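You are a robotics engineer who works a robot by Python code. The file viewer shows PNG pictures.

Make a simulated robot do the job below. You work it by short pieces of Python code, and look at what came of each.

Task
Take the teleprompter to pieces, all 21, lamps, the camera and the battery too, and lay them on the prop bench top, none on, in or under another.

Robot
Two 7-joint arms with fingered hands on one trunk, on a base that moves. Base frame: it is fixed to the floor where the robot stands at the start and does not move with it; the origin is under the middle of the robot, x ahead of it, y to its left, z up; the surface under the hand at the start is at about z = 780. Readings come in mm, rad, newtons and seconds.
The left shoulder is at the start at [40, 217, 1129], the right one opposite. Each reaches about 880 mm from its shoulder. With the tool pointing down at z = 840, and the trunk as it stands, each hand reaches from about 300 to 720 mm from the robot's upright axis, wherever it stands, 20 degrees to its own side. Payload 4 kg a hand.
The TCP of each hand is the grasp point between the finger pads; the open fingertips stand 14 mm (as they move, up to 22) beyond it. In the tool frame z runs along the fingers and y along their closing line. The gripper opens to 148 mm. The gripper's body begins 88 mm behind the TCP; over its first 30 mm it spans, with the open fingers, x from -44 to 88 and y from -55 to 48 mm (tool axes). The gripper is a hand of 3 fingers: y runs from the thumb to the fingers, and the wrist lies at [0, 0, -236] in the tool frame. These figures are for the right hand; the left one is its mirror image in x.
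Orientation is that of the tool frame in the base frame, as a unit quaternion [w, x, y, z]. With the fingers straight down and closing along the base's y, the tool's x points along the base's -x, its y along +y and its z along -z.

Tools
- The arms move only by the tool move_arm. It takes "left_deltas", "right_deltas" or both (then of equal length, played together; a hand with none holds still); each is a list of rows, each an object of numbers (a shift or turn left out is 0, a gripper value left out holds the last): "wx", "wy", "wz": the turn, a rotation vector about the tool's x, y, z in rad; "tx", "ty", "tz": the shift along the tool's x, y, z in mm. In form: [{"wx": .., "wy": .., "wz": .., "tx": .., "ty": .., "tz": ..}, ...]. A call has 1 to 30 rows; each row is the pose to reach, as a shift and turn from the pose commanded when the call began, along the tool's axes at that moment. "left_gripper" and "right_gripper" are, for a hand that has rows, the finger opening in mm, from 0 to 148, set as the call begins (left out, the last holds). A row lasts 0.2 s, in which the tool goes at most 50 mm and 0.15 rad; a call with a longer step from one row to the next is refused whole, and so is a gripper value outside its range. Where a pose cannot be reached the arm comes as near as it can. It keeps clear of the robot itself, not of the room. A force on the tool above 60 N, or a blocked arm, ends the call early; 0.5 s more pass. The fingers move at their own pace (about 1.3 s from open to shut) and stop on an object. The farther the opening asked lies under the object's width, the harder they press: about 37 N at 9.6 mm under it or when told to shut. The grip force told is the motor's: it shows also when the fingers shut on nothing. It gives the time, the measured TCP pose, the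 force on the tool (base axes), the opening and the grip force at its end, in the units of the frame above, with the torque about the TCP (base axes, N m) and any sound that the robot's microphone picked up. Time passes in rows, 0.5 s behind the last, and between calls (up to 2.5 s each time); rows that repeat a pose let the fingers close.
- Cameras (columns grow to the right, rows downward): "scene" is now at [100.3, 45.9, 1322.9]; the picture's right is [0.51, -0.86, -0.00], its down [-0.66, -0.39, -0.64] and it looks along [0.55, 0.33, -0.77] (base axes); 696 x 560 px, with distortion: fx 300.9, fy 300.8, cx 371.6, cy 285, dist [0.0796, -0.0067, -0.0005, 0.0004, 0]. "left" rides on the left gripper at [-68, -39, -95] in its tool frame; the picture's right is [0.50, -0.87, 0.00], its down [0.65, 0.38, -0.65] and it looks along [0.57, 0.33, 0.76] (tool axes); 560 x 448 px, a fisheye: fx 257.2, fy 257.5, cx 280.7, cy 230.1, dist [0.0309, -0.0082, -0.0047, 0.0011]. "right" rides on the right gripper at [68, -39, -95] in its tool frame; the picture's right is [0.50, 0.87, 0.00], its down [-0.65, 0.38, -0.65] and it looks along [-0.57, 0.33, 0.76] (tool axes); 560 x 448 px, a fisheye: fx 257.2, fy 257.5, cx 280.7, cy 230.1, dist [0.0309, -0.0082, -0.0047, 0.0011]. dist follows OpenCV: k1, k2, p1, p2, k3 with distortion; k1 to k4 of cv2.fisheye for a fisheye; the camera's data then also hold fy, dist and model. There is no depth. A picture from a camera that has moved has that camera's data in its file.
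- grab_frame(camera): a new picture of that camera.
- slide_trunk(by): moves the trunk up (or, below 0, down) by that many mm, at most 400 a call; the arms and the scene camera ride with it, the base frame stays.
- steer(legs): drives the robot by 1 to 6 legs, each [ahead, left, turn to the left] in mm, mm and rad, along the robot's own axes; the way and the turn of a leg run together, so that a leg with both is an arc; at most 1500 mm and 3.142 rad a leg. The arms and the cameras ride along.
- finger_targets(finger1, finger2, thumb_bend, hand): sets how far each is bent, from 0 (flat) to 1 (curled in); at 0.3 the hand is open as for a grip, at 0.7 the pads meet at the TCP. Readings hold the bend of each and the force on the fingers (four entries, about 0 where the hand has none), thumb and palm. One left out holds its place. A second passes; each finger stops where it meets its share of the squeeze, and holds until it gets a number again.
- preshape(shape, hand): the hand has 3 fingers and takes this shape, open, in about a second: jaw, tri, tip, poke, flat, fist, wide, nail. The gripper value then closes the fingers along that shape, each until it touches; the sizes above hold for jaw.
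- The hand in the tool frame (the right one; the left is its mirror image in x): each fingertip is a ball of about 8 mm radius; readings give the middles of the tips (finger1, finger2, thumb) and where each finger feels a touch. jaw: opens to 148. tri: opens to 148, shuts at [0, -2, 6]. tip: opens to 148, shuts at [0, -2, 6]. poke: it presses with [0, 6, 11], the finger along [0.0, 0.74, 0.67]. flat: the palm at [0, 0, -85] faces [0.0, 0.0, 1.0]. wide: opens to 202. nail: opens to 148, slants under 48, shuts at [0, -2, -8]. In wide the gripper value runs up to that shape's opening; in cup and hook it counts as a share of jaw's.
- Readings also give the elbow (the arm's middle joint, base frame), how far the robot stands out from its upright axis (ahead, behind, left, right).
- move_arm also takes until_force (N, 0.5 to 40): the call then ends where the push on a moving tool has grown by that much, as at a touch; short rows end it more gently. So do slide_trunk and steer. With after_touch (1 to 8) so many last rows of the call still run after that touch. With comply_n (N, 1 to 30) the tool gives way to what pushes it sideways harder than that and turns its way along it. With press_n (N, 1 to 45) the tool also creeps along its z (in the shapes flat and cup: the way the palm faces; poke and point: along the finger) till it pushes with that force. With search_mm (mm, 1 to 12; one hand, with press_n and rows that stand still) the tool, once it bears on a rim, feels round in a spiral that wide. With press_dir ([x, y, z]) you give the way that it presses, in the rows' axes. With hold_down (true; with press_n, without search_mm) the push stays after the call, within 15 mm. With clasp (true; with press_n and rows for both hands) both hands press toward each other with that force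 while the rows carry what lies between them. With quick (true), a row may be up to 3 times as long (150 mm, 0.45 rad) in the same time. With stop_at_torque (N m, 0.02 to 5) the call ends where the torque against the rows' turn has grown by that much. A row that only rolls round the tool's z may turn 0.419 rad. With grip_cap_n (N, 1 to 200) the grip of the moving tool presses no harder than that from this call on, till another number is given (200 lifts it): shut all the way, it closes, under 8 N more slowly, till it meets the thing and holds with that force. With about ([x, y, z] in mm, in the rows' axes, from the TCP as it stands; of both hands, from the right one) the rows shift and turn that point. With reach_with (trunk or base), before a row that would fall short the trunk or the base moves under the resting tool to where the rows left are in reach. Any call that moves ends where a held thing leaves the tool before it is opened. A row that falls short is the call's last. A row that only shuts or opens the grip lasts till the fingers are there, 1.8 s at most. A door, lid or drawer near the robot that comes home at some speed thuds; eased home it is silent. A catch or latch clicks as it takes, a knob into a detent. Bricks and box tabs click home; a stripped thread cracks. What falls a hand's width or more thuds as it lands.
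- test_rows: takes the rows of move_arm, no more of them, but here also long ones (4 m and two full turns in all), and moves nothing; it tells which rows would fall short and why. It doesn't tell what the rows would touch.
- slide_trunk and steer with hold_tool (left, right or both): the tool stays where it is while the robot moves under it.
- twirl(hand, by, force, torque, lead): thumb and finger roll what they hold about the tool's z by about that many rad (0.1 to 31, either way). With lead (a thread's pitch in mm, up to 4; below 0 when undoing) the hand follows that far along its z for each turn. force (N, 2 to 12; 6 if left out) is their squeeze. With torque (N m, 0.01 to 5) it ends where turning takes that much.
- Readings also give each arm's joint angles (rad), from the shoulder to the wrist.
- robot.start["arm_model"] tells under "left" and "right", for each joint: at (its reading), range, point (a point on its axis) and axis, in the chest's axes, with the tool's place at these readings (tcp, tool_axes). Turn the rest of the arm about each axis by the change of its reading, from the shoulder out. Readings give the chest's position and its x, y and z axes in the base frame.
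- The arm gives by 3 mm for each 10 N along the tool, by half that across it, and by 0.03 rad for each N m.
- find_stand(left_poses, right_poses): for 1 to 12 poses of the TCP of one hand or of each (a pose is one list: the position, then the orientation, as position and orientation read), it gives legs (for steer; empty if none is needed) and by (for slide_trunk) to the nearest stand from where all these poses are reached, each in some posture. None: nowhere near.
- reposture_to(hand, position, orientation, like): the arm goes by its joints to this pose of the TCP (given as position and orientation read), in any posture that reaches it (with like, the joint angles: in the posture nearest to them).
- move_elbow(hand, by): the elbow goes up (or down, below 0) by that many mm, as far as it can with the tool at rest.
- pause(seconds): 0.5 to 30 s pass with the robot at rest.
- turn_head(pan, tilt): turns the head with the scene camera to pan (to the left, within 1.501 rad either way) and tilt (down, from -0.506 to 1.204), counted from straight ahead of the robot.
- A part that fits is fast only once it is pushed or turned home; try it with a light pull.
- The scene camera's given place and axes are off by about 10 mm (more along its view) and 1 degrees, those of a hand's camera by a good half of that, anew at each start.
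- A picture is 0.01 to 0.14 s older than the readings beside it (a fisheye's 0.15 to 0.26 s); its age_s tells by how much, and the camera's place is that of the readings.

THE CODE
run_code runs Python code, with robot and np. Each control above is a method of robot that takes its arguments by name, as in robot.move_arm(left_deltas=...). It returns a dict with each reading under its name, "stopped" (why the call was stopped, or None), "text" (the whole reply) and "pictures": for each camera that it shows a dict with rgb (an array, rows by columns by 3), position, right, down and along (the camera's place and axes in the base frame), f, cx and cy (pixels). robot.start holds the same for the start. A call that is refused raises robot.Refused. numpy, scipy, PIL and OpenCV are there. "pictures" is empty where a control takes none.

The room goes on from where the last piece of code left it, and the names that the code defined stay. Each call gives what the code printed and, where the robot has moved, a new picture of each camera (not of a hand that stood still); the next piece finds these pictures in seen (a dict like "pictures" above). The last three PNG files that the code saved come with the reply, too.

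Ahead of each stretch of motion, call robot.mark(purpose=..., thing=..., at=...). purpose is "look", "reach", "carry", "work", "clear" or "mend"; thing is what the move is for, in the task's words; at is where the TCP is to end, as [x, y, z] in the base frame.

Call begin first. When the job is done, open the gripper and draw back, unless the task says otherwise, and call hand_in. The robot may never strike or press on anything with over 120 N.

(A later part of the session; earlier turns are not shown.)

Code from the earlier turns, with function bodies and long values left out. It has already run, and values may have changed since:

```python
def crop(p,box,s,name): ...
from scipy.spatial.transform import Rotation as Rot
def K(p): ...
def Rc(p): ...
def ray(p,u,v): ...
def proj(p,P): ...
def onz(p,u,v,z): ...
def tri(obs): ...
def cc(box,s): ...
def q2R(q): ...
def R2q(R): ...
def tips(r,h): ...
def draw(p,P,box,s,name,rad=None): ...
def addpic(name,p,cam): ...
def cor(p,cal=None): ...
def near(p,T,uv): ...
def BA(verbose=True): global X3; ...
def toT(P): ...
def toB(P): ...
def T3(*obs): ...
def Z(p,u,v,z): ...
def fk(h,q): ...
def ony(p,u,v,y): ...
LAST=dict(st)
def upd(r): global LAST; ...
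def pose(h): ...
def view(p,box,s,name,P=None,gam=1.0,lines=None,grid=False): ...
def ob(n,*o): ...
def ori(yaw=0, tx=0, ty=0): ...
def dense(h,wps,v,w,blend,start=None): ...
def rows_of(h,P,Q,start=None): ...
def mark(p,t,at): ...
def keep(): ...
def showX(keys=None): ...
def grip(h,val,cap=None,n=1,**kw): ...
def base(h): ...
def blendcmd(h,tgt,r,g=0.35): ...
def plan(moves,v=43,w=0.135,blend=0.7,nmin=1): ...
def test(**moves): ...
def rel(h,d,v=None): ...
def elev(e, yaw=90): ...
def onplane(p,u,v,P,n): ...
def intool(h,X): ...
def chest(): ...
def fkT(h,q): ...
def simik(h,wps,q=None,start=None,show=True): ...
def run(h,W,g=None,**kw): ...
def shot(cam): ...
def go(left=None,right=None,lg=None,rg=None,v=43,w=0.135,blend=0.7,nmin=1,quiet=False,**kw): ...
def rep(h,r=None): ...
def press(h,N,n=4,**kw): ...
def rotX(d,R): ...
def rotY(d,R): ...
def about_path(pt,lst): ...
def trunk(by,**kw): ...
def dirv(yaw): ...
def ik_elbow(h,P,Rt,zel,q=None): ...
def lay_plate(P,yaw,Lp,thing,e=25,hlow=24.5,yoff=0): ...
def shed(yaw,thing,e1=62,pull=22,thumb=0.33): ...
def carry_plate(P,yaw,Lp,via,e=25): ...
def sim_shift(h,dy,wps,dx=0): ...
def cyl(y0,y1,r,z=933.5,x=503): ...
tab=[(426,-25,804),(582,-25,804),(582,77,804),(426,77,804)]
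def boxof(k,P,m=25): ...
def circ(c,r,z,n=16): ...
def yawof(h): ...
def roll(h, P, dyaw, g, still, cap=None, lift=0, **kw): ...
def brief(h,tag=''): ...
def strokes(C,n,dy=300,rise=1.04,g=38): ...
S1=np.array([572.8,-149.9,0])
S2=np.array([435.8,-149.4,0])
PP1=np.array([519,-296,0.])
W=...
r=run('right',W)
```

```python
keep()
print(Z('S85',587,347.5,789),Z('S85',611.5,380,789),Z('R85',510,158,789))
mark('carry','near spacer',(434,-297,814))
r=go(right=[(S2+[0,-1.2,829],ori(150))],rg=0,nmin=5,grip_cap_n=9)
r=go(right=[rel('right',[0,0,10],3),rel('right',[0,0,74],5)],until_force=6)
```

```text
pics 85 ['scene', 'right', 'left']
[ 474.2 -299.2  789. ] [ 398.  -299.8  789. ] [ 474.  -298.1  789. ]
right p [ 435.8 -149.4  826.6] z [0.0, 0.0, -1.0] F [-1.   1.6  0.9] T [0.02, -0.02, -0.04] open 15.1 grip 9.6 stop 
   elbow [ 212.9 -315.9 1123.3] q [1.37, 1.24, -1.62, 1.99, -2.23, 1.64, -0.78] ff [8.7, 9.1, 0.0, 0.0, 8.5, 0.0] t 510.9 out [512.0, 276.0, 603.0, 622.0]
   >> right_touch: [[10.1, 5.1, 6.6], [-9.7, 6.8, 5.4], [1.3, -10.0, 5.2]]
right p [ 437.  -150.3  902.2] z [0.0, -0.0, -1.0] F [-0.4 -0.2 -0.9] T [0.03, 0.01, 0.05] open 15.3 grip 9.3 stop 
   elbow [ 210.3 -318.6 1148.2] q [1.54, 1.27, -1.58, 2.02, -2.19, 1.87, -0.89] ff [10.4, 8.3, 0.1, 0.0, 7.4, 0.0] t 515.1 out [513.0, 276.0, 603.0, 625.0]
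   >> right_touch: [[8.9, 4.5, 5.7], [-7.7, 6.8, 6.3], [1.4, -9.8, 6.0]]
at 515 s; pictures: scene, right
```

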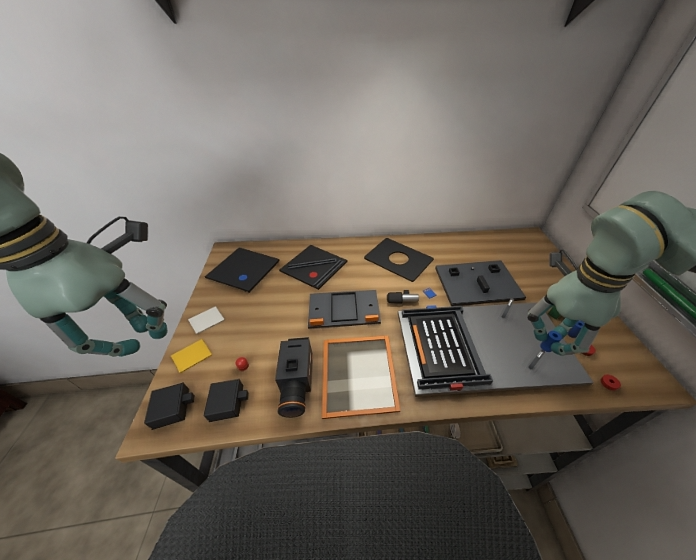

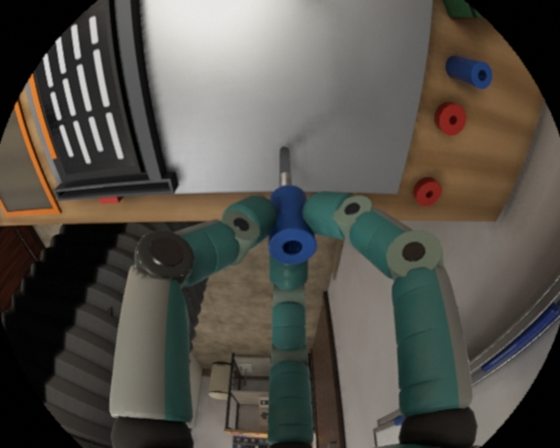

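```python
keep()
a=Z('R86',453,120,789); b=Z('R86',430,194,789); print(a,b)
PP2=np.array([(a[0]+b[0])/2,-292,0.])
W=[((435,-225,900),ori(150)),(PP2+[0,0,880],ori(150)),(PP2+[0,0,822],ori(150),22)]
simik('right',W)
mark('carry','near spacer',PP2+[0,0,813])
r=run('right',W,quiet=True)
r=go(right=[(PP2+[0,0,807],ori(150),2.0)],until_force=2)
```

```text
pics 86 ['scene', 'right', 'left']
[ 473.9 -299.9  789. ] [ 394.7 -298.9  789. ]
err 0.0 q [1.38, 1.38, -1.66, 1.64, -2.08, 1.55, -1.24] margin [1.43, 1.17, 0.91, 0.5, 0.67, 1.0, 1.71] elbow [ 168.2 -332.5 1132.3] minY -335 minZ 1132
9 rows: ['every row is in reach']
right p [ 435.4 -291.5  813.1] z [0.0, 0.0, -1.0] F [ 0.4 -0.   0.8] T [0.01, -0.01, -0.02] open 15.8 grip 9.1 stop stopped in row 9 (right hand): the force on the tool changed by as much as was asked; the commanded pose now l
   elbow [ 166.2 -332.1 1129.9] q [1.33, 1.38, -1.62, 1.64, -2.09, 1.53, -1.24] ff [10.8, 8.8, 0.2, 0.0, 7.8, 0.0] t 519.8 out [512.0, 276.0, 602.0, 634.0]
   >> right_touch: [[10.1, 6.2, 5.9], [-9.1, 6.7, 6.7], [0.7, -9.4, 5.0]]
at 520 s; pictures: scene, right
```

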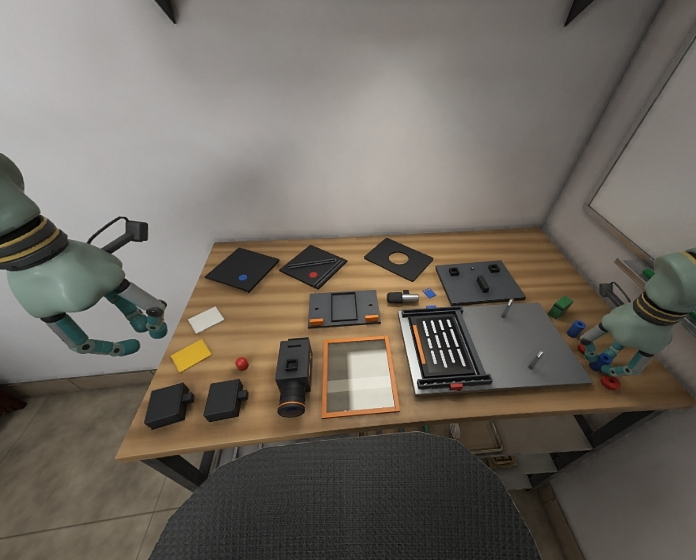

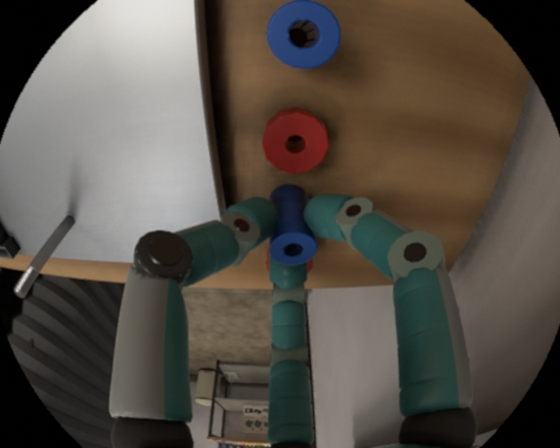

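```python
keep()
ln=[(tab[i],tab[(i+1)%4]) for i in range(4)]
m1=view('R86',(0,0,200,230),5,'a.png',gam=0.6)
m2=view('S86',(390,295,505,400),9,'b.png',gam=0.6)
m3=view('R83',(20,110,200,310),5,'c.png',gam=0.6)
```

```text
pics 87 ['scene', 'right', 'left']
at 520 s; pictures: a.png, b.png, c.png
```

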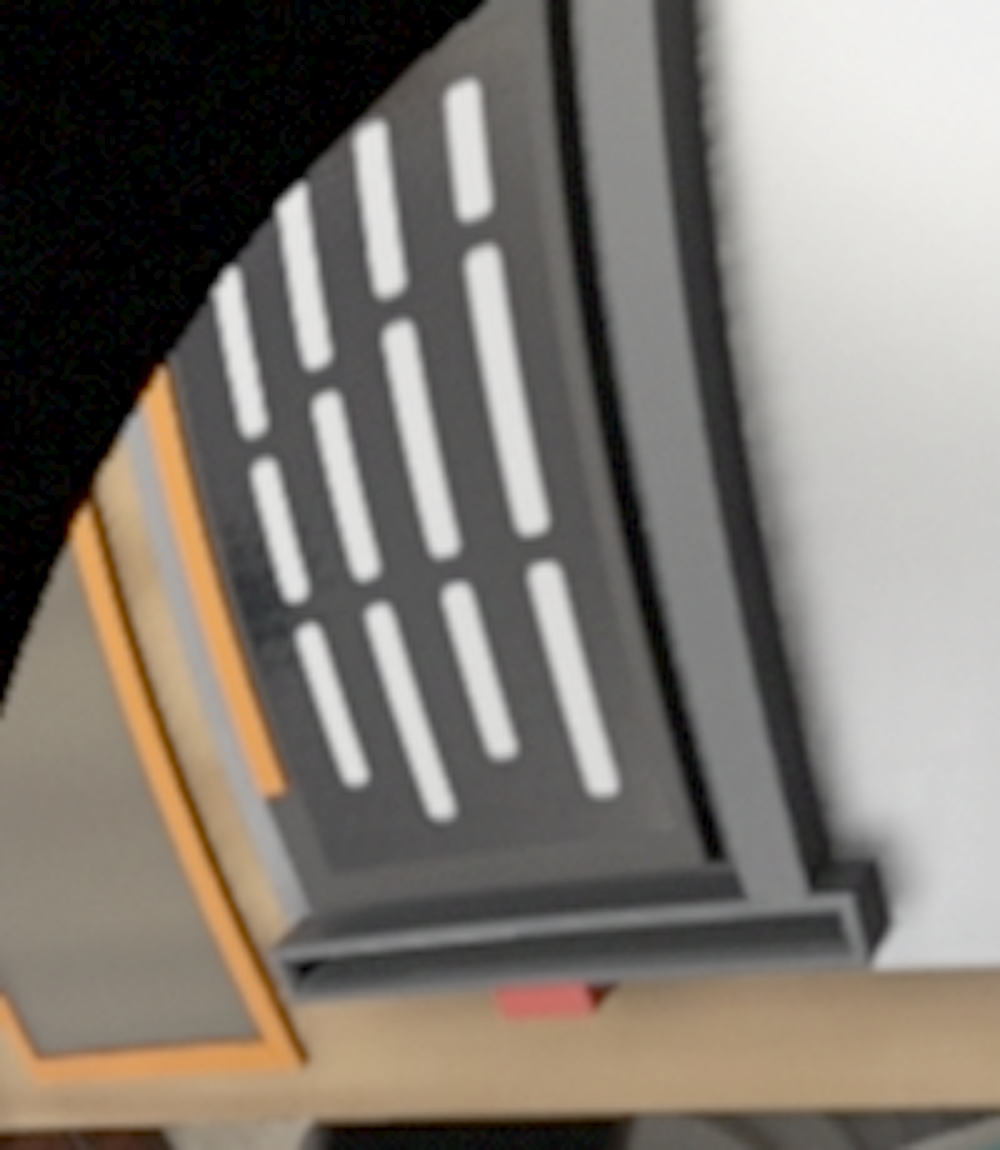

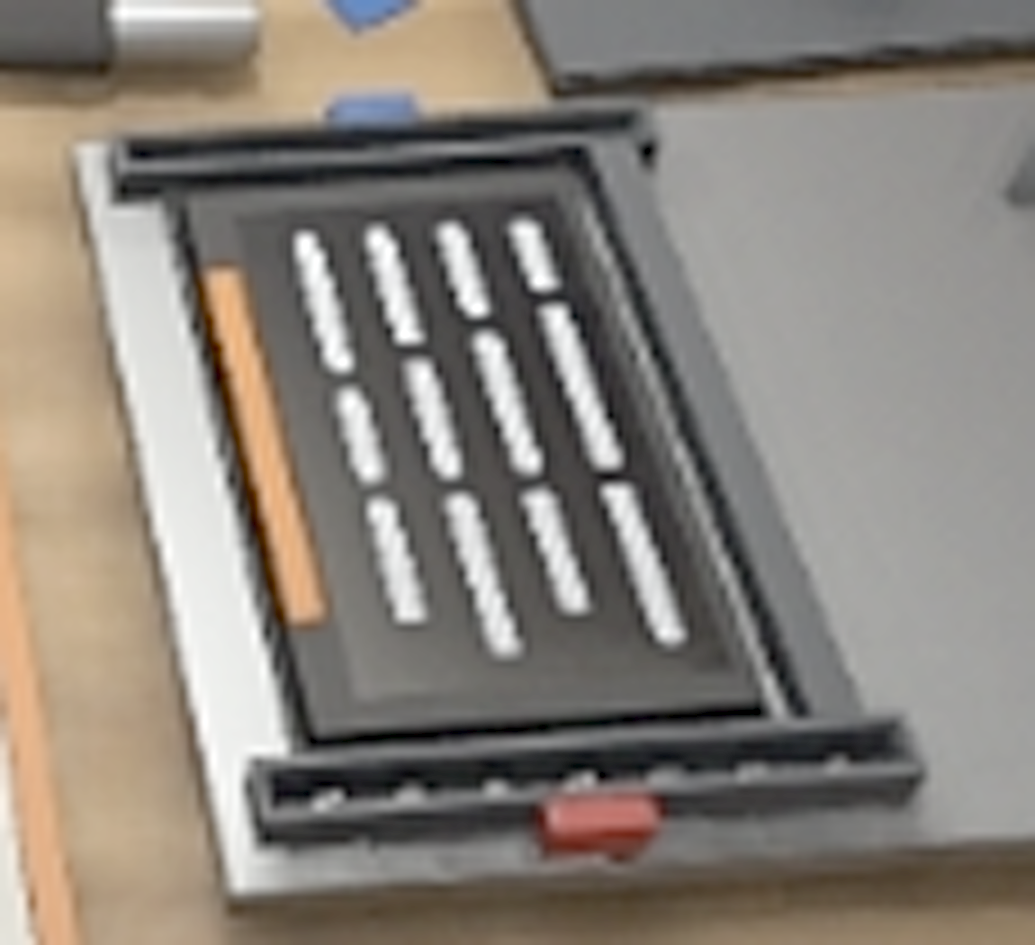

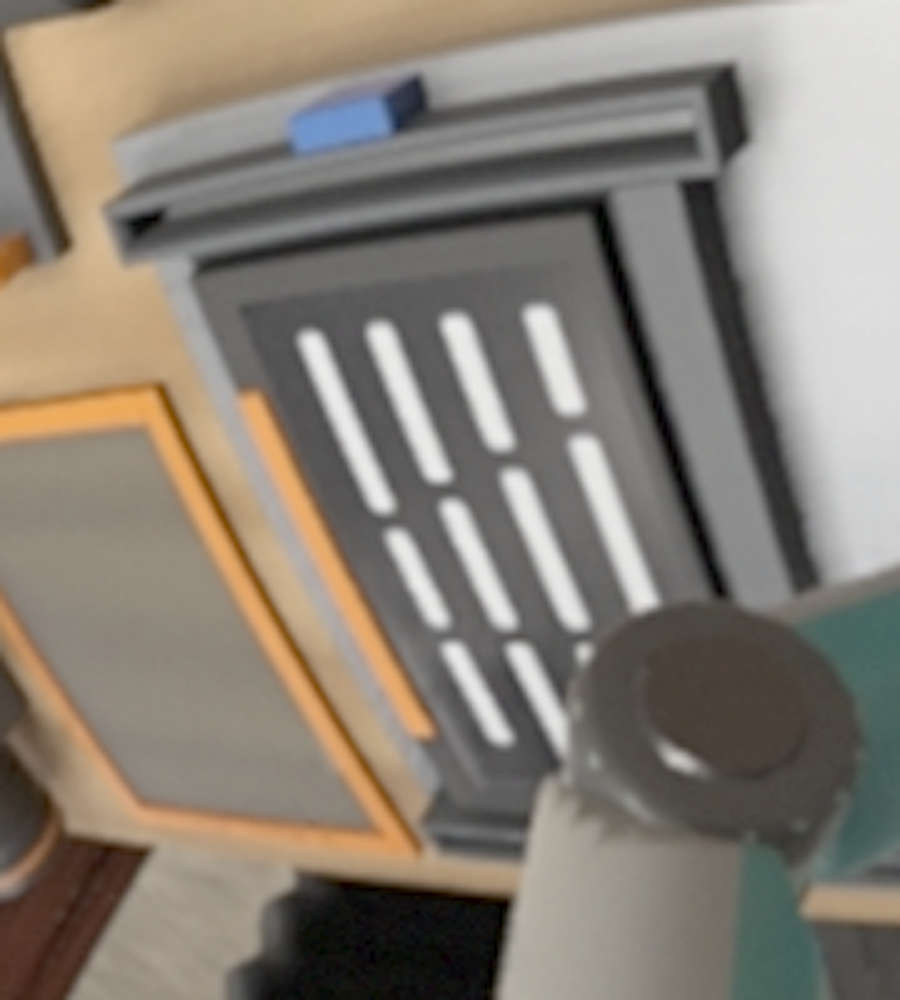

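```python
print('text near',T3(('R86',*m1(603,790)),('S86',*m2(672,640))))
print('text far',T3(('R86',*m1(461,85)),('S86',*m2(524,222)),('R83',*m3(538,310))))
print('text front near',T3(('R86',*m1(356,783)),('S86',*m2(411,620)),('R83',*m3(503,742))))
print('tab far rear corner',T3(('S86',*m2(570,168)),('R83',*m3(587,212))))
print('tab near rear corner',T3(('S86',*m2(760,700)),('R86',*m1(705,858))))
print('tab far front corner',T3(('S86',*m2(188,195)),('R83',*m3(195,275))))
print('sill far front',T3(('S86',*m2(587,145)),('R83',*m3(607,193))),'rear',T3(('S86',*m2(632,142)),('R83',*m3(680,182))))
print('slot near rear inner top',T3(('S86',*m2(893,720)),('R86',*m1(850,895))))
print('slot far rear outer top',T3(('S86',*m2(645,107)),('R83',*m3(703,92))))
print('base near-left corner',Z('S86',*m2(230,893),792.5))
def L(y,z,x0=426,x1=582): return ((x0,y,z),(x1,y,z))
lines=[L(-25,804),L(77,804),L(-34,805),L(-47,805),L(-47,792.5)]
m1=view('R86',(0,0,200,230),5,'a.png',gam=0.6,lines=lines)
m2=view('S86',(390,295,505,400),9,'b.png',gam=0.6,lines=lines)
m3=view('R85',(0,20,150,270),5,'c.png',gam=0.5,lines=lines)
```

```text
text near (array([443.4,  -9.1, 803.3]), [1.1, 1.1])
text far (array([566.4,  -9.7, 804.2]), [1.1, 1.8, 1.2])
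text front near (array([453.4,  50.1, 803.5]), [0.5, 1.4, 0.9])
tab far rear corner (array([582.8, -26.4, 804.5]), [2.0, 2.0])
tab near rear corner (array([427.7, -24.8, 801.8]), [0.9, 0.9])
tab far front corner (array([583. ,  76.7, 802.9]), [1.1, 1.1])
sill far front (array([587.3, -32.5, 807.4]), [1.2, 1.2]) rear (array([587.6, -45.6, 806.5]), [0.7, 0.7])
slot near rear inner top (array([419.4, -52.2, 803.7]), [0.6, 0.6])
slot far rear outer top (array([601.3, -53.2, 805.1]), [1.5, 1.5])
base near-left corner [396.6 102.8 792.5]
at 520 s; pictures: a.png, b.png, c.png
```

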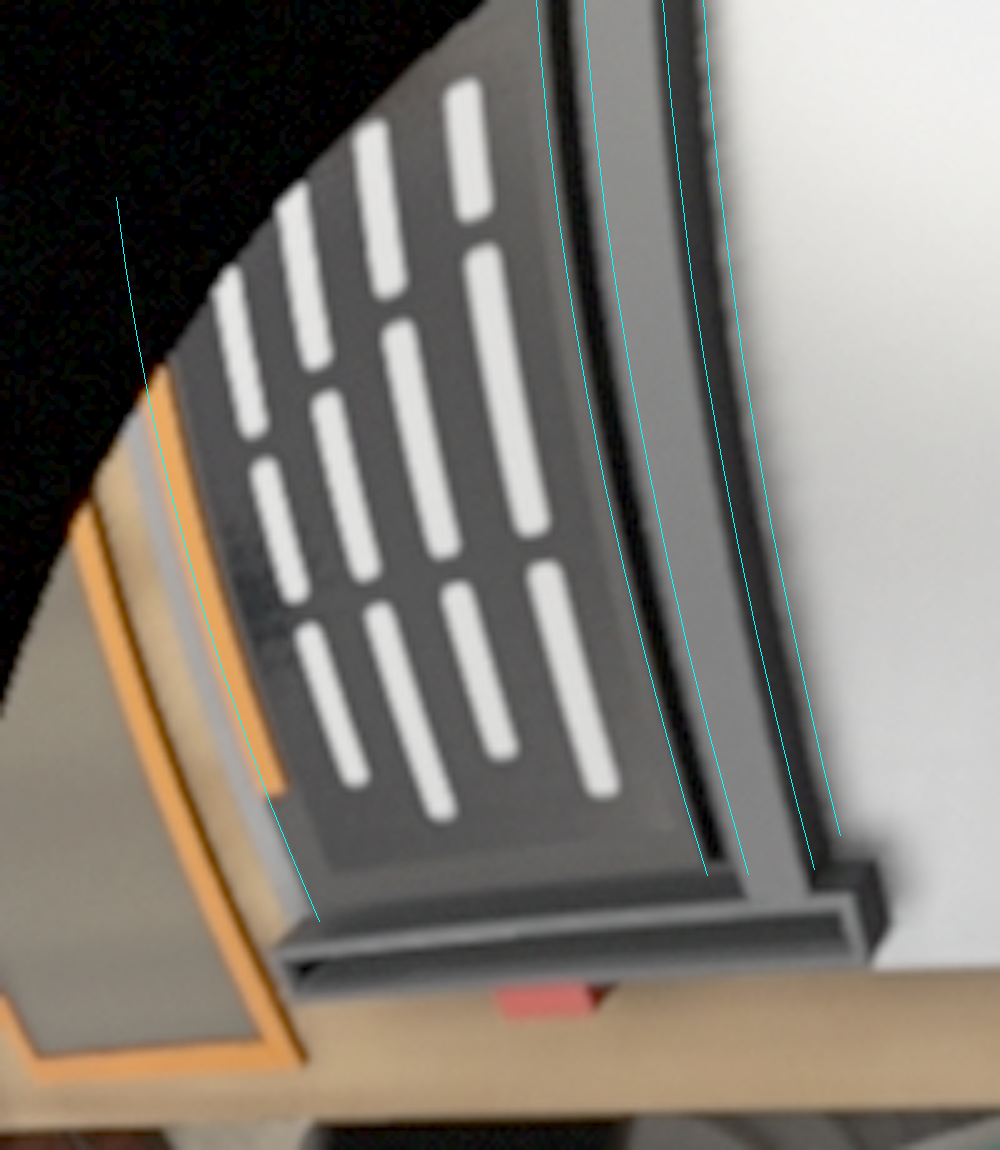

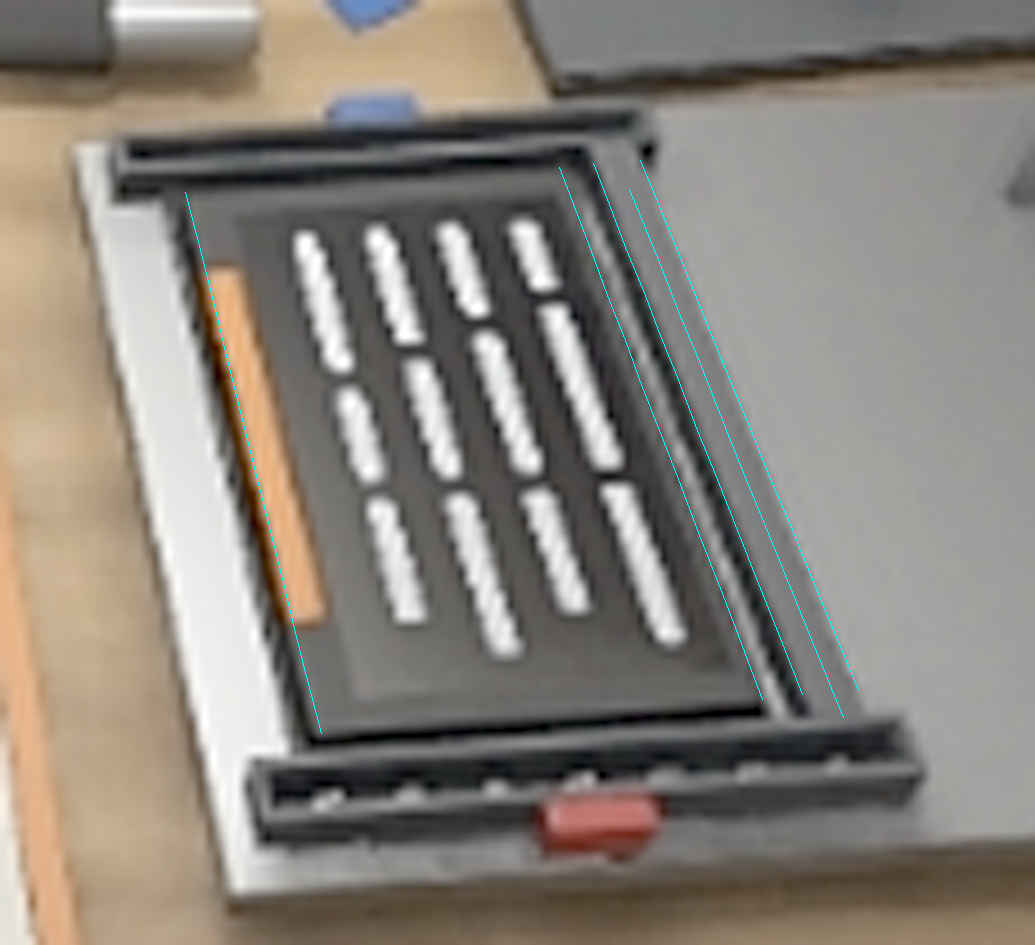

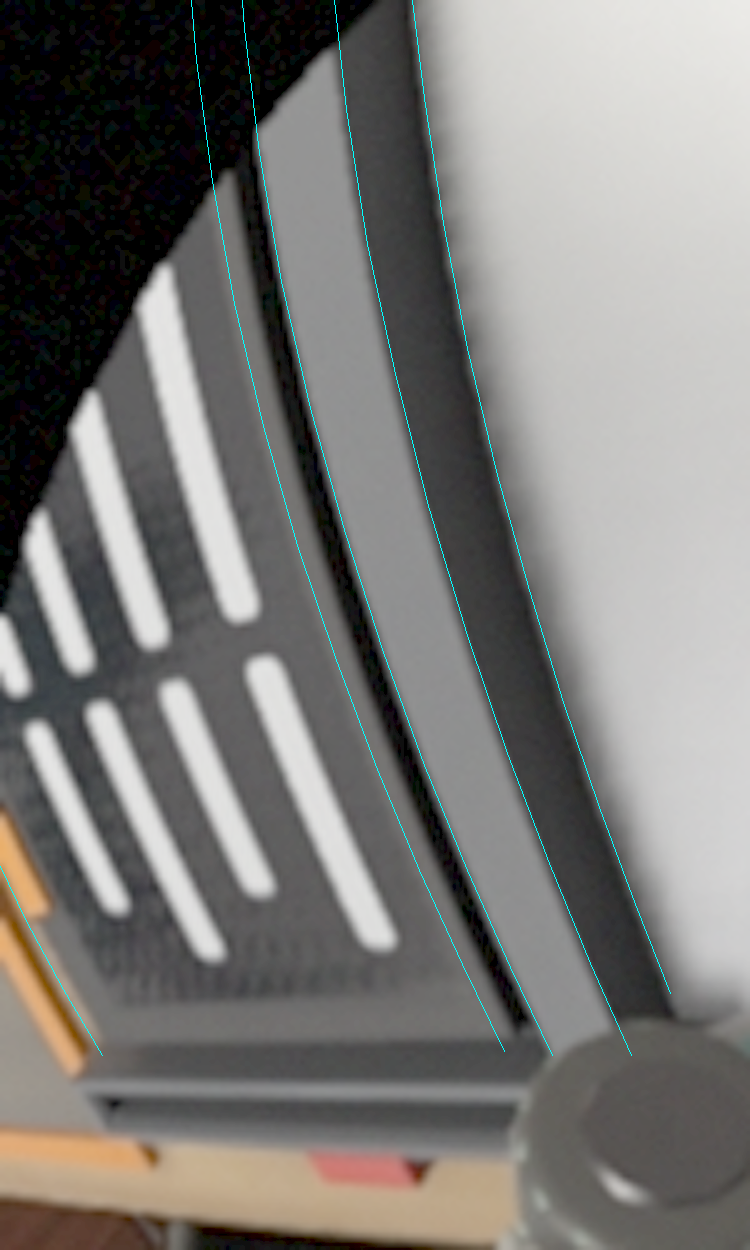

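```python
RX=lambda a: Rot.from_euler('x',a,degrees=True).as_matrix()
R0=RX(-3.2)@ori(180)
fm=np.array([0,39.5,6.])          # middle between the two finger tips, tool frame
PG=np.array([504.3,-27.8,812.1])  # where it is to sit in the groove
P0=PG-R0@fm; print(P0, 'thumb',P0+R0@np.array([0,-79,6.]))
W1=[(PP2+[0,0,858],ori(150),25)]
W2=[(PP2+[8,30,897],ori(152)),((490,-70,897),RX(-2)@ori(174)),(P0+[0,0,32],R0,30)]
simik('right',W1+W2+[(P0,R0)])
mark('clear','near spacer',PP2+[0,0,858])
r=grip('right',42,n=3)
r=run('right',W1,quiet=True)
mark('reach','tablet',P0)
r=run('right',W2,g=142); print(r['right_fingertips'],r['right_bend'])
```

```text
[504.3  12.  815.9] thumb [504.3  90.5 805.5]
err 0.0 q [1.37, 0.74, -1.62, 1.83, -2.34, 1.79, -1.02] margin [1.44, 1.14, 0.94, 0.6, 0.52, 0.97, 1.71] elbow [ 354.1 -206.3 1095.2] minY -334 minZ 1095
right p [ 435.4 -291.5  813. ] z [0.0, 0.0, -1.0] F [-0.1  0.1  0.1] T [-0.02, -0.02, -0.04] open 41.3 grip 0.1 stop 
   elbow [ 166.2 -332.1 1129.9] q [1.33, 1.39, -1.62, 1.64, -2.09, 1.53, -1.24] ff [0.0, 0.0, 0.0, 0.0, 0.0, 0.1] t 521.4 out [512.0, 276.0, 602.0, 634.0]
   tips [[23.7, 15.0, 5.6], [-25.5, 14.7, 5.9], [-0.4, -28.7, 6.8]]
4 rows: ['every row is in reach']
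12 rows: ['every row is in reach']
right p [505.8  10.7 849.7] z [-0.01, -0.06, -1.0] F [-0.6  0.2 -0.1] T [-0.03, -0.01, 0.01] open 143.1 grip 0.1 stop 
   elbow [ 350.2 -210.1 1114.7] q [1.43, 0.77, -1.59, 1.88, -2.32, 1.87, -1.05] ff [0.1, 0.0, 0.1, 0.1, 0.1, 0.0] t 525.5 out [568.0, 276.0, 604.0, 513.0]
[[68.5, 39.7, 6.2], [-69.4, 39.9, 6.5], [-0.7, -79.0, 6.1]] [0.31, 0.31, 0.32]
at 526 s; pictures: scene, right
```

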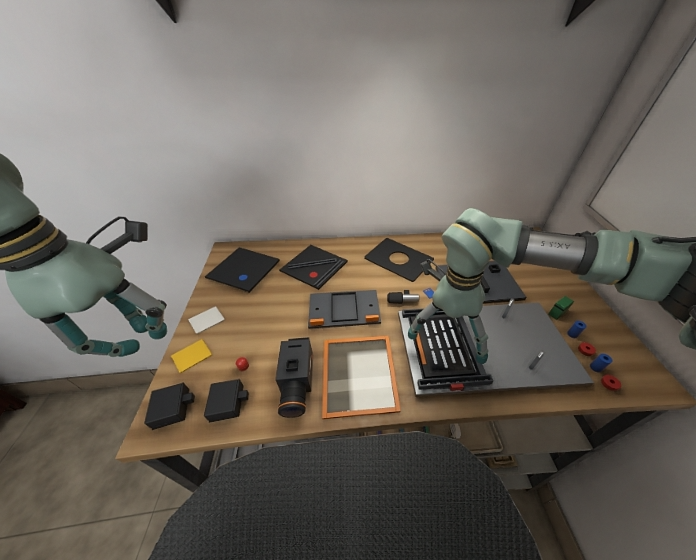

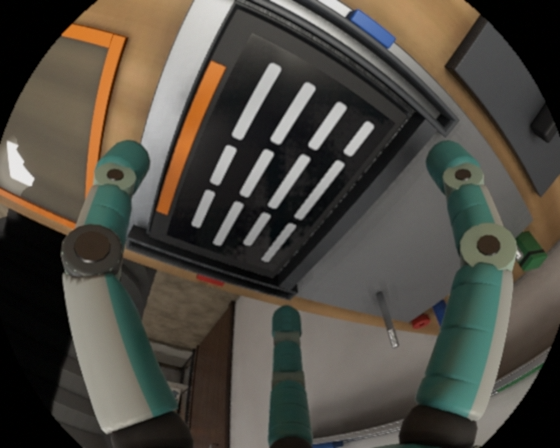

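```python
keep()
lines=[L(-25.5,803),L(77,803),L(-33.5,805),L(-46.5,805),L(80.5,798.5)]
m1=view('R88',(115,0,465,310),3.4,'a.png',gam=0.45,lines=lines)
m2=view('R88',(160,0,310,130),8,'b.png',gam=0.45)
m3=view('R88',(330,70,470,200),8,'c.png',gam=0.45)
```

```text
pics 88 ['scene', 'right', 'left']
at 526 s; pictures: a.png, b.png, c.png
```

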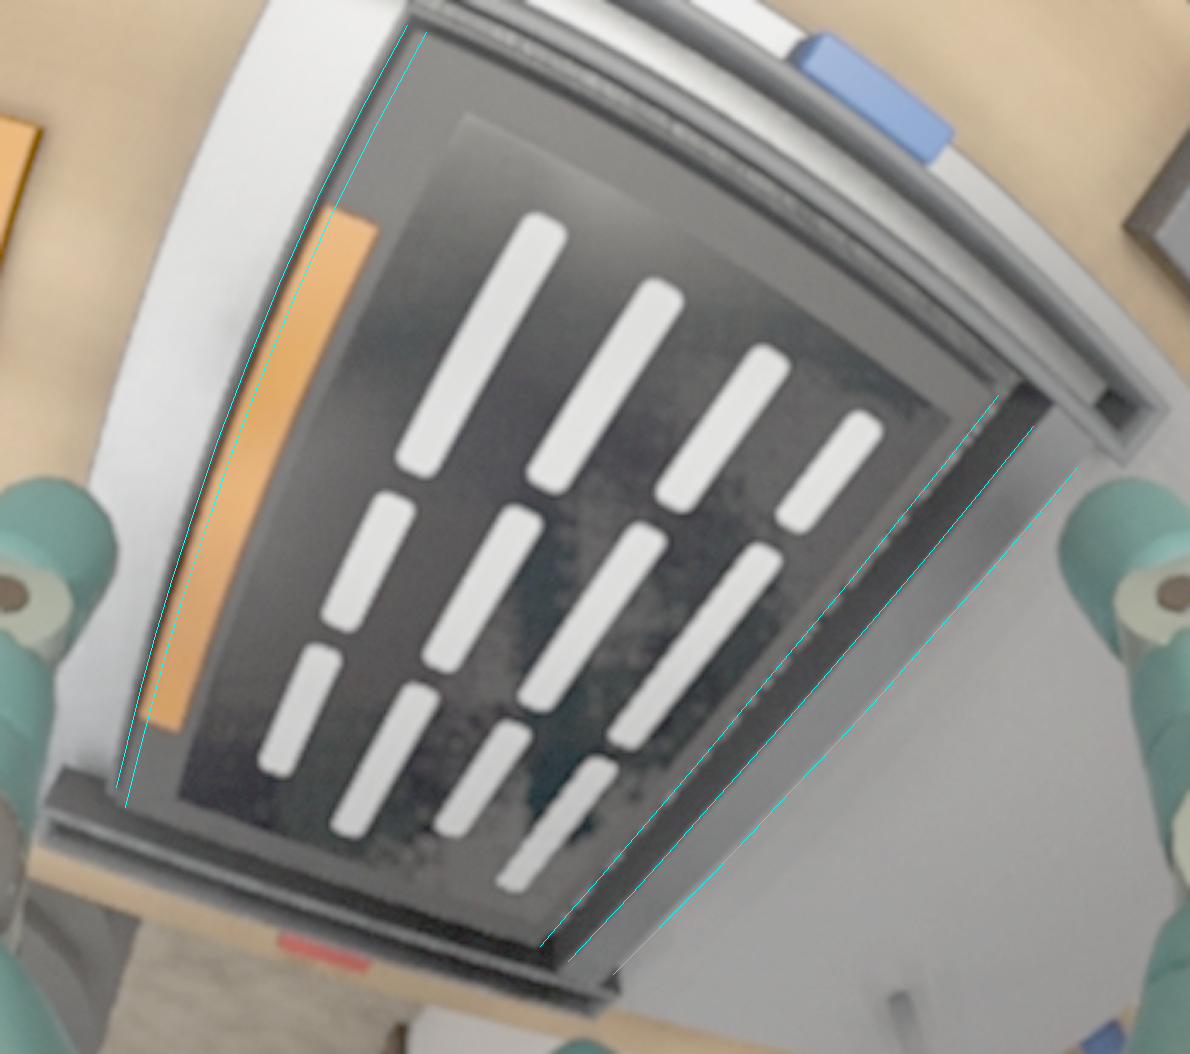

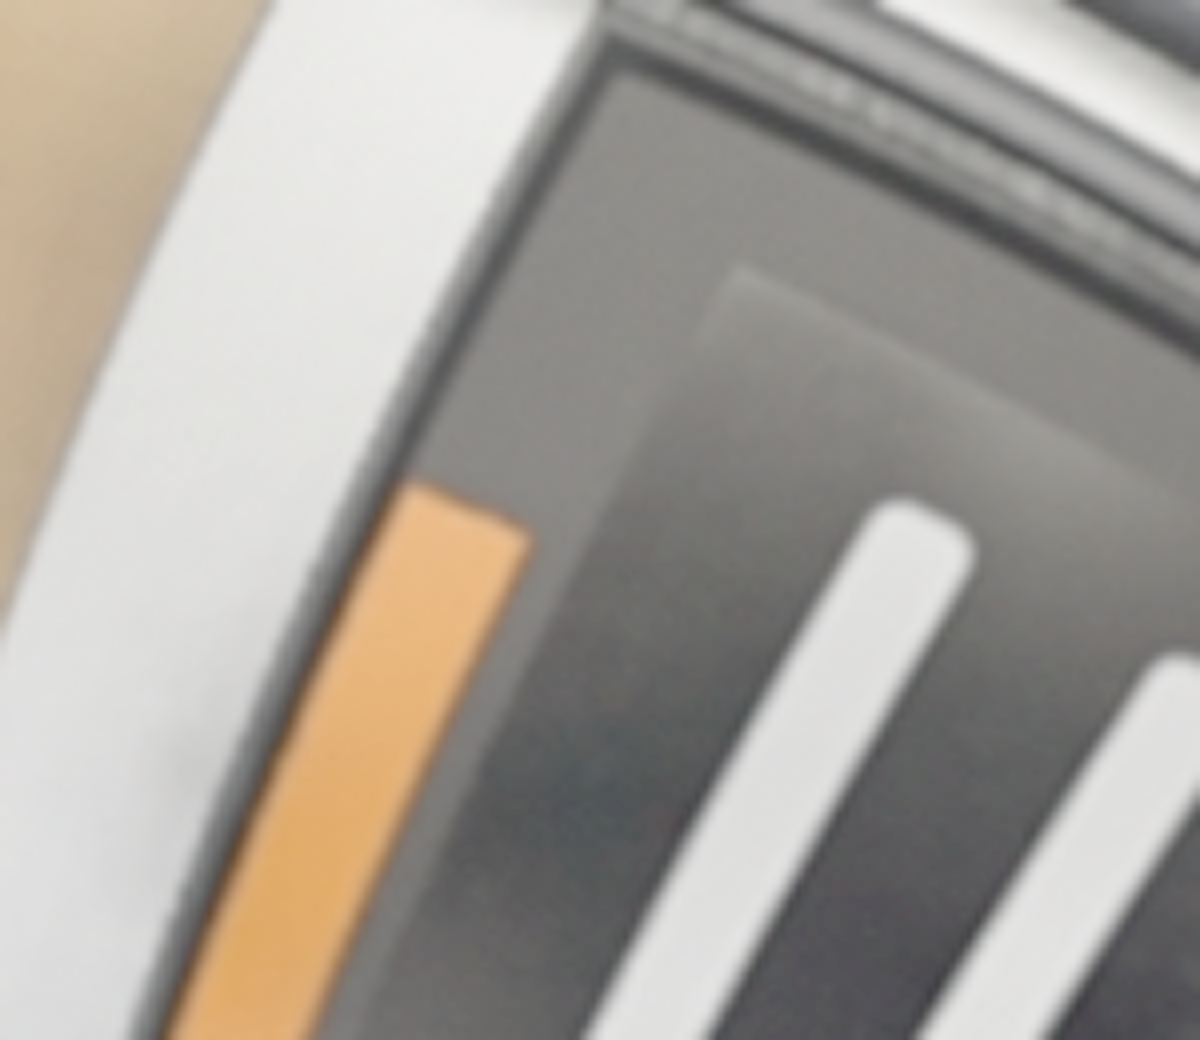

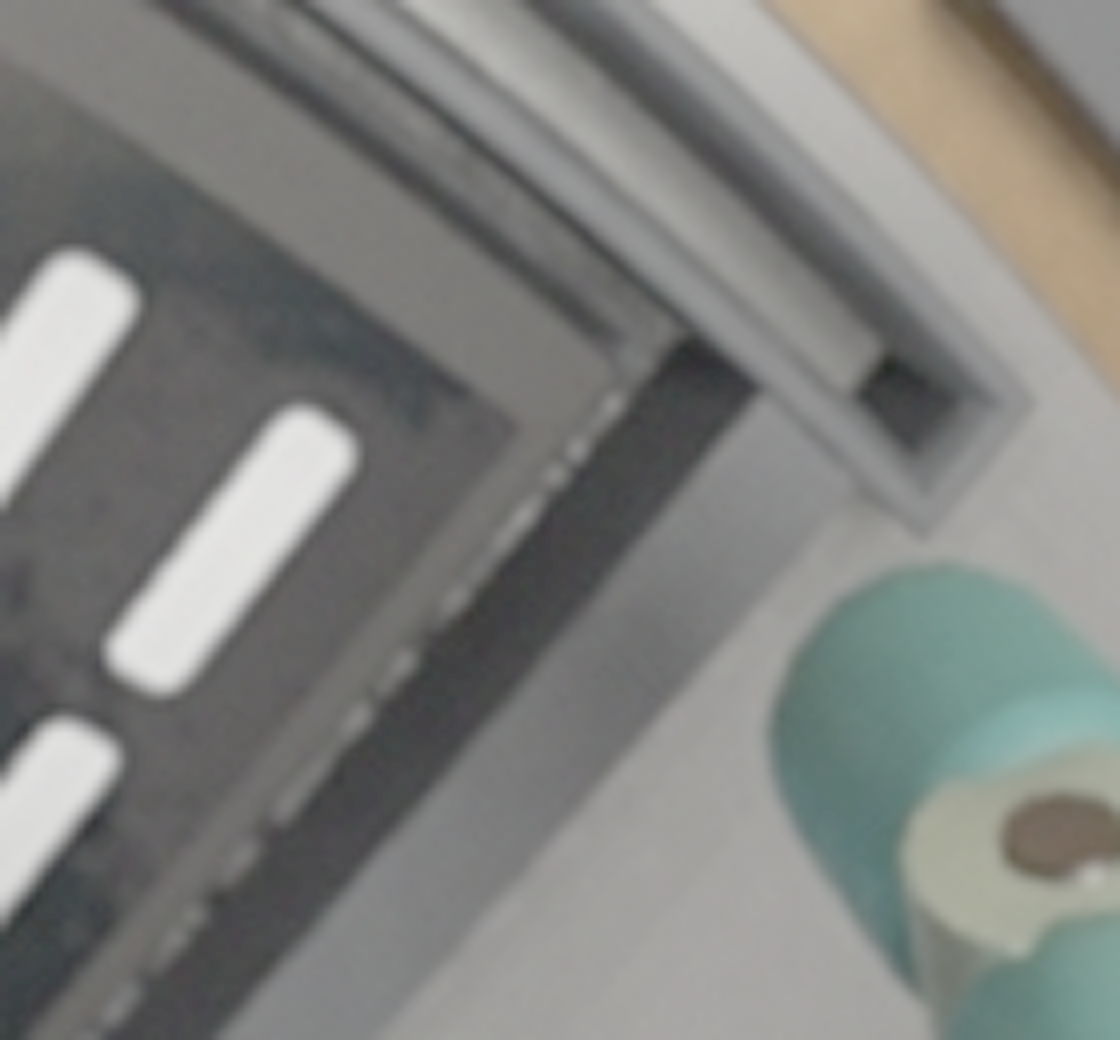

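```python
P0=np.array([504.3,12.8,815.9])
r=run('right',[(P0+[0,0,10],R0,15)],quiet=True)
r=go(right=[(P0+[0,0,-5],R0,2.0)],until_force=3.5,grip_cap_n=9)
def tipsT(h): p,R=pose(h); return np.array([p+R@np.array(t) for t in LAST[h+'_fingertips']])
def touchT(h):
    p,R=pose(h); t=LAST.get(h+'_touch') or []
    return [None if x is None else (p+R@np.array(x)).round(1).tolist() for x in t]
print(tipsT('right'),touchT('right'),base('right')[0])
```

```text
4 rows: ['every row is in reach']
right p [504.   13.9 815.2] z [-0.0, -0.06, -1.0] F [0.1 0.8 1.2] T [-0.1, 0.02, -0.01] open 141.7 grip 0.0 stop stopped in row 9 (right hand): the force on the tool changed by as much as was asked; the commanded pose now l
   elbow [ 351.2 -206.7 1094.2] q [1.37, 0.75, -1.61, 1.86, -2.37, 1.81, -1.02] ff [0.8, 0.7, 0.1, 0.1, 0.0, 0.1] t 529.1 out [565.0, 276.0, 604.0, 510.0]
   >> right_touch: [[69.4, 38.3, 12.8], [-68.6, 38.4, 12.9], -]
[[572.5 -26.1 811.5]
 [434.9 -26.2 813. ]
 [503.2  92.4 804.2]] [[573.4, -25.1, 804.8], [435.4, -25.2, 804.7], None] [504.3  12.9 815.2]
at 529 s; pictures: scene, right
```

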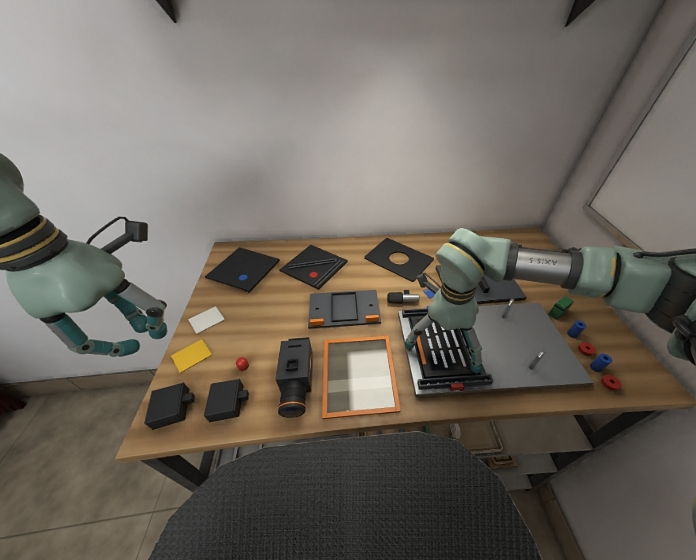

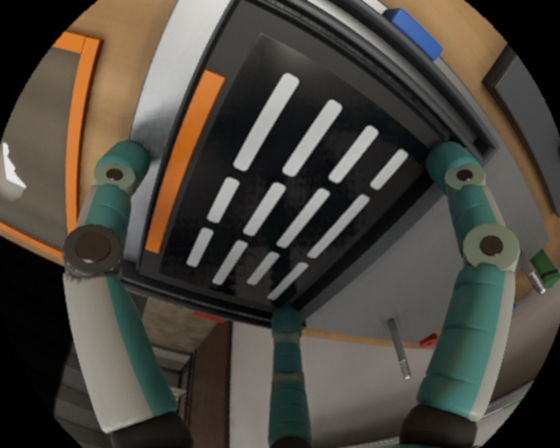

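```python
keep()
mark('work','tablet',(504,40,822))
r=upd(robot.finger_targets(thumb_bend=0.42,hand='right')); rep('right'); print(r['right_bend'],r['right_fingertips']); print(tipsT('right'),touchT('right'))
```

```text
pics 89 ['scene', 'right', 'left']
right p [503.8  13.9 815.3] z [-0.0, -0.06, -1.0] F [-0.3  0.   1.2] T [-0.06, -0.0, -0.02] open 120.6 grip 0.7 stop 
   elbow [ 352.9 -208.2 1096.2] q [1.36, 0.75, -1.61, 1.86, -2.37, 1.81, -1.02] ff [0.7, 0.7, 0.0, 0.1, 0.0, 0.0] t 530.1 out [565.0, 276.0, 604.0, 510.0]
   >> right_touch: [[69.2, 39.0, 12.5], [-69.0, 38.5, 13.3], -]
[0.32, 0.32, 0.33] [[69.0, 38.9, 5.8], [-69.1, 39.9, 4.7], [-0.4, -76.6, 5.1]]
[[572.8 -25.4 812. ]
 [434.7 -26.1 813.1]
 [503.6  90.  805.4]] [[573.0, -26.0, 805.3], [434.8, -25.3, 804.4], None]
at 530 s; pictures: scene, right
```

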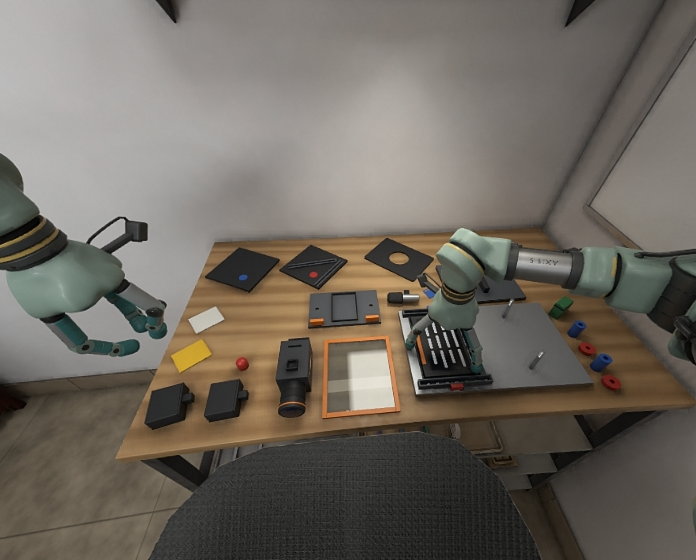

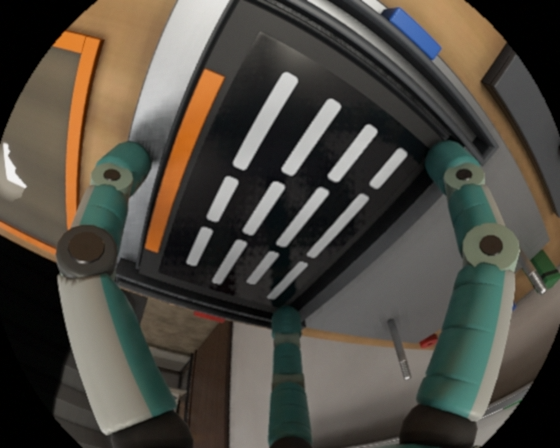

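```python
keep()
r=robot.grab_frame(camera='right'); print([l for l in r['text'].split('\n') if not l.startswith('left_')])
```

```text
pics 90 ['scene', 'right', 'left']
['taken']
at 530 s; pictures: none, as the robot has not moved
```

```python
r=upd(robot.pause(seconds=0.5)); rep('right'); print(r['right_bend'],r['right_fingertips']); print(tipsT('right'),touchT('right'))
```

```text
right p [503.9  13.8 815.3] z [-0.0, -0.06, -1.0] F [ 0.1 -0.5  0.9] T [-0.09, -0.01, -0.03] open 120.1 grip 0.4 stop 
   elbow [ 352.9 -208.2 1096.2] q [1.36, 0.75, -1.61, 1.86, -2.37, 1.81, -1.02] ff [0.7, 0.7, 0.0, 0.0, 0.0, 0.0] t 530.6 out [565.0, 276.0, 604.0, 510.0]
   >> right_touch: [[69.0, 39.8, 12.9], [-69.3, 39.3, 13.5], -]
[0.32, 0.32, 0.33] [[69.0, 38.9, 5.8], [-69.1, 39.9, 4.7], [-0.4, -76.6, 5.1]]
[[572.9 -25.5 812. ]
 [434.8 -26.2 813.1]
 [503.7  90.  805.4]] [[572.9, -26.8, 804.9], [434.6, -26.1, 804.3], None]
at 531 s; pictures: scene
```

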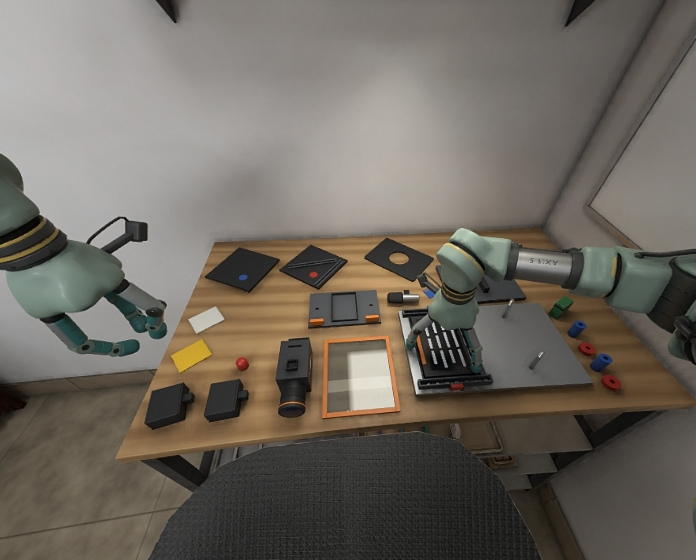

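```python
keep()
def tilted(a,PGc): 
    R=RX(a)@ori(180); return (np.array(PGc,float)-R@fm,R)
p,R=base('right'); PG=p+R@fm; print(PG)
PG=PG+[0,-1.5,-0.6]
r=go(right=[tilted(-2.1,PG)],nmin=2); print(tipsT('right'),touchT('right'))
r=upd(robot.finger_targets(thumb_bend=0.44,hand='right')); rep('right'); print(r['right_bend'],r['right_fingertips']); print(tipsT('right'),touchT('right'))
```

```text
pics 91 ['scene', 'right', 'left']
[504.3 -26.9 811.4]
right p [505.3  12.8 818.5] z [0.0, -0.04, -1.0] F [0.3 1.  1.2] T [-0.06, -0.0, -0.05] open 119.8 grip 1.6 stop 
   elbow [ 345.7 -209.4 1093.3] q [1.36, 0.77, -1.59, 1.87, -2.35, 1.8, -1.02] ff [0.9, 1.7, 0.0, 0.0, 0.1, 0.1] t 531.5 out [565.0, 276.0, 604.0, 514.0]
   >> right_touch: [[70.8, 40.8, 11.5], [-70.2, 42.1, 11.0], -]
[[574.2 -26.5 814.5]
 [437.1 -26.4 813. ]
 [505.   89.1 810.1]] [[576.0, -28.6, 808.8], [435.0, -29.6, 809.2], None]
right p [505.2  12.8 818.6] z [0.0, -0.04, -1.0] F [0.3 1.7 1.5] T [0.01, 0.02, -0.02] open 114.9 grip 2.2 stop 
   elbow [ 345.7 -209.4 1093.3] q [1.36, 0.77, -1.59, 1.87, -2.35, 1.79, -1.02] ff [0.8, 1.3, 0.0, 0.0, 2.4, 0.0] t 532.3 out [565.0, 276.0, 604.0, 514.0]
   >> right_touch: [[69.8, 41.4, 12.3], [-69.8, 41.5, 10.4], [-0.6, -66.7, 9.1]]
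[0.32, 0.32, 0.34] [[69.0, 38.9, 5.8], [-68.1, 39.0, 7.1], [0.3, -71.3, 5.2]]
[[574.2 -26.3 814.4]
 [437.1 -26.5 812.9]
 [505.5  83.8 810.6]] [[575.0, -29.0, 808.0], [435.4, -29.1, 809.7], [504.6, 79.1, 806.9]]
at 532 s; pictures: scene, right
```

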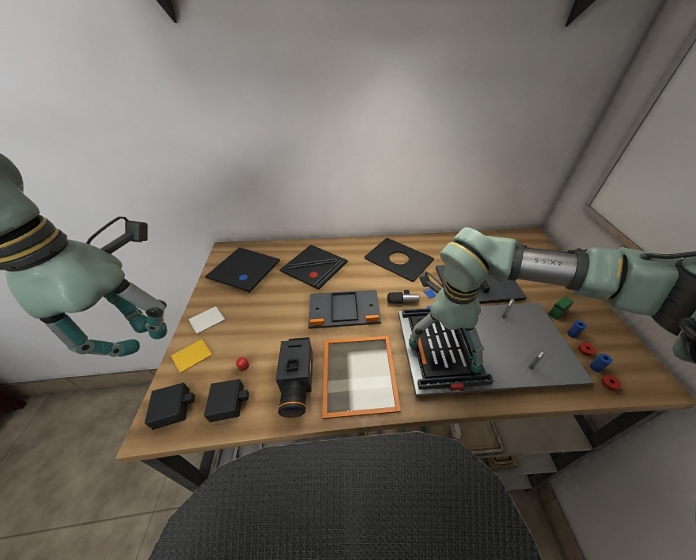

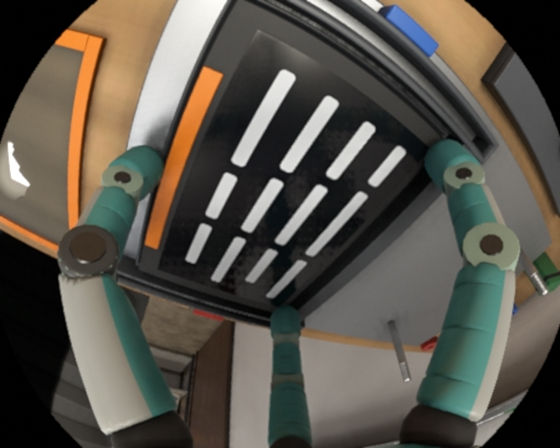

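```python
keep()
r=upd(robot.pause(seconds=0.5)); rep('right'); print(r['right_bend'],r['right_fingertips']); print(tipsT('right'),touchT('right'))
print([l for l in r['text'].split('\n') if not l.startswith('left_')])
m1=view('R92',(80,110,220,230),8,'a.png',gam=0.5)
```

```text
pics 92 ['scene', 'right', 'left']
right p [505.1  12.9 818.7] z [0.0, -0.04, -1.0] F [0.1 2.7 2. ] T [0.02, -0.01, -0.03] open 114.7 grip 2.0 stop 
   elbow [ 351.4 -214.4 1093.9] q [1.36, 0.77, -1.59, 1.87, -2.35, 1.79, -1.02] ff [0.7, 1.4, 0.0, 0.1, 2.4, 0.0] t 532.8 out [565.0, 276.0, 604.0, 514.0]
   >> right_touch: [[69.3, 41.1, 11.8], [-70.7, 42.1, 11.0], [-0.9, -64.9, 9.1]]
[0.32, 0.32, 0.34] [[69.0, 38.9, 5.8], [-68.1, 39.0, 7.1], [-0.1, -70.9, 7.5]]
[[574.1 -26.1 814.5]
 [437.  -26.3 813. ]
 [505.   83.5 808.5]] [[574.4, -28.6, 808.6], [434.4, -29.6, 809.2], [504.2, 77.4, 807.1]]
['time_s: 532.8', 'right_position: [475.2, 171.7, 818.7]', 'right_orientation: [0.019, 0.987, 0.16, 0.004]', 'right_force: [-0.7, 3.2, 1.4]', 'right_mean force: [-0.79, 2.59, 1.99]', 'right_torque: [0.02, 0.0, -0.03]', 'right_opening: 114.7', 'right_gripper_force: 2.0', 'right_shape: fingers', 'right_bend: [0.32, 0.32, 0.34]', 'right_finger forces: [0.7, 1.4, 0.0, 0.1, 2.4, 0.0]', 'right_fingertips: [[69.0, 38.9, 5.8], [-68.1, 39.0, 7.1], [-0.1, -70.9, 7.5]]', 'right_touch: [[69.3, 41.1, 11.8], [-70.7, 42.1, 11.0], [-0.9, -64.9, 9.1]]', 'right_joint angles: [1.358, 0.771, -1.59, 1.866, -2.349, 1.794, -1.023]', 'right_elbow: [401.1, -92.5, 1093.9]', 'trunk travel left (down, up): [-324.0, 182.0]', 'robot x, y, heading: [-42.8, 238.9, 0.316]', 'stands out: [565.0, 276.0, 604.0, 514.0]', 'chest position: [-37.7, 240.6, 1151.6]', 'chest axes: [[0.9504, 0.3109, -0.0039], [-0.3109, 0.9504, -0.001], [0.0034, 0.0021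, 1.0]]', 'head pan, tilt: [-0.099, 0.799]']
at 533 s; pictures: scene, a.png
```

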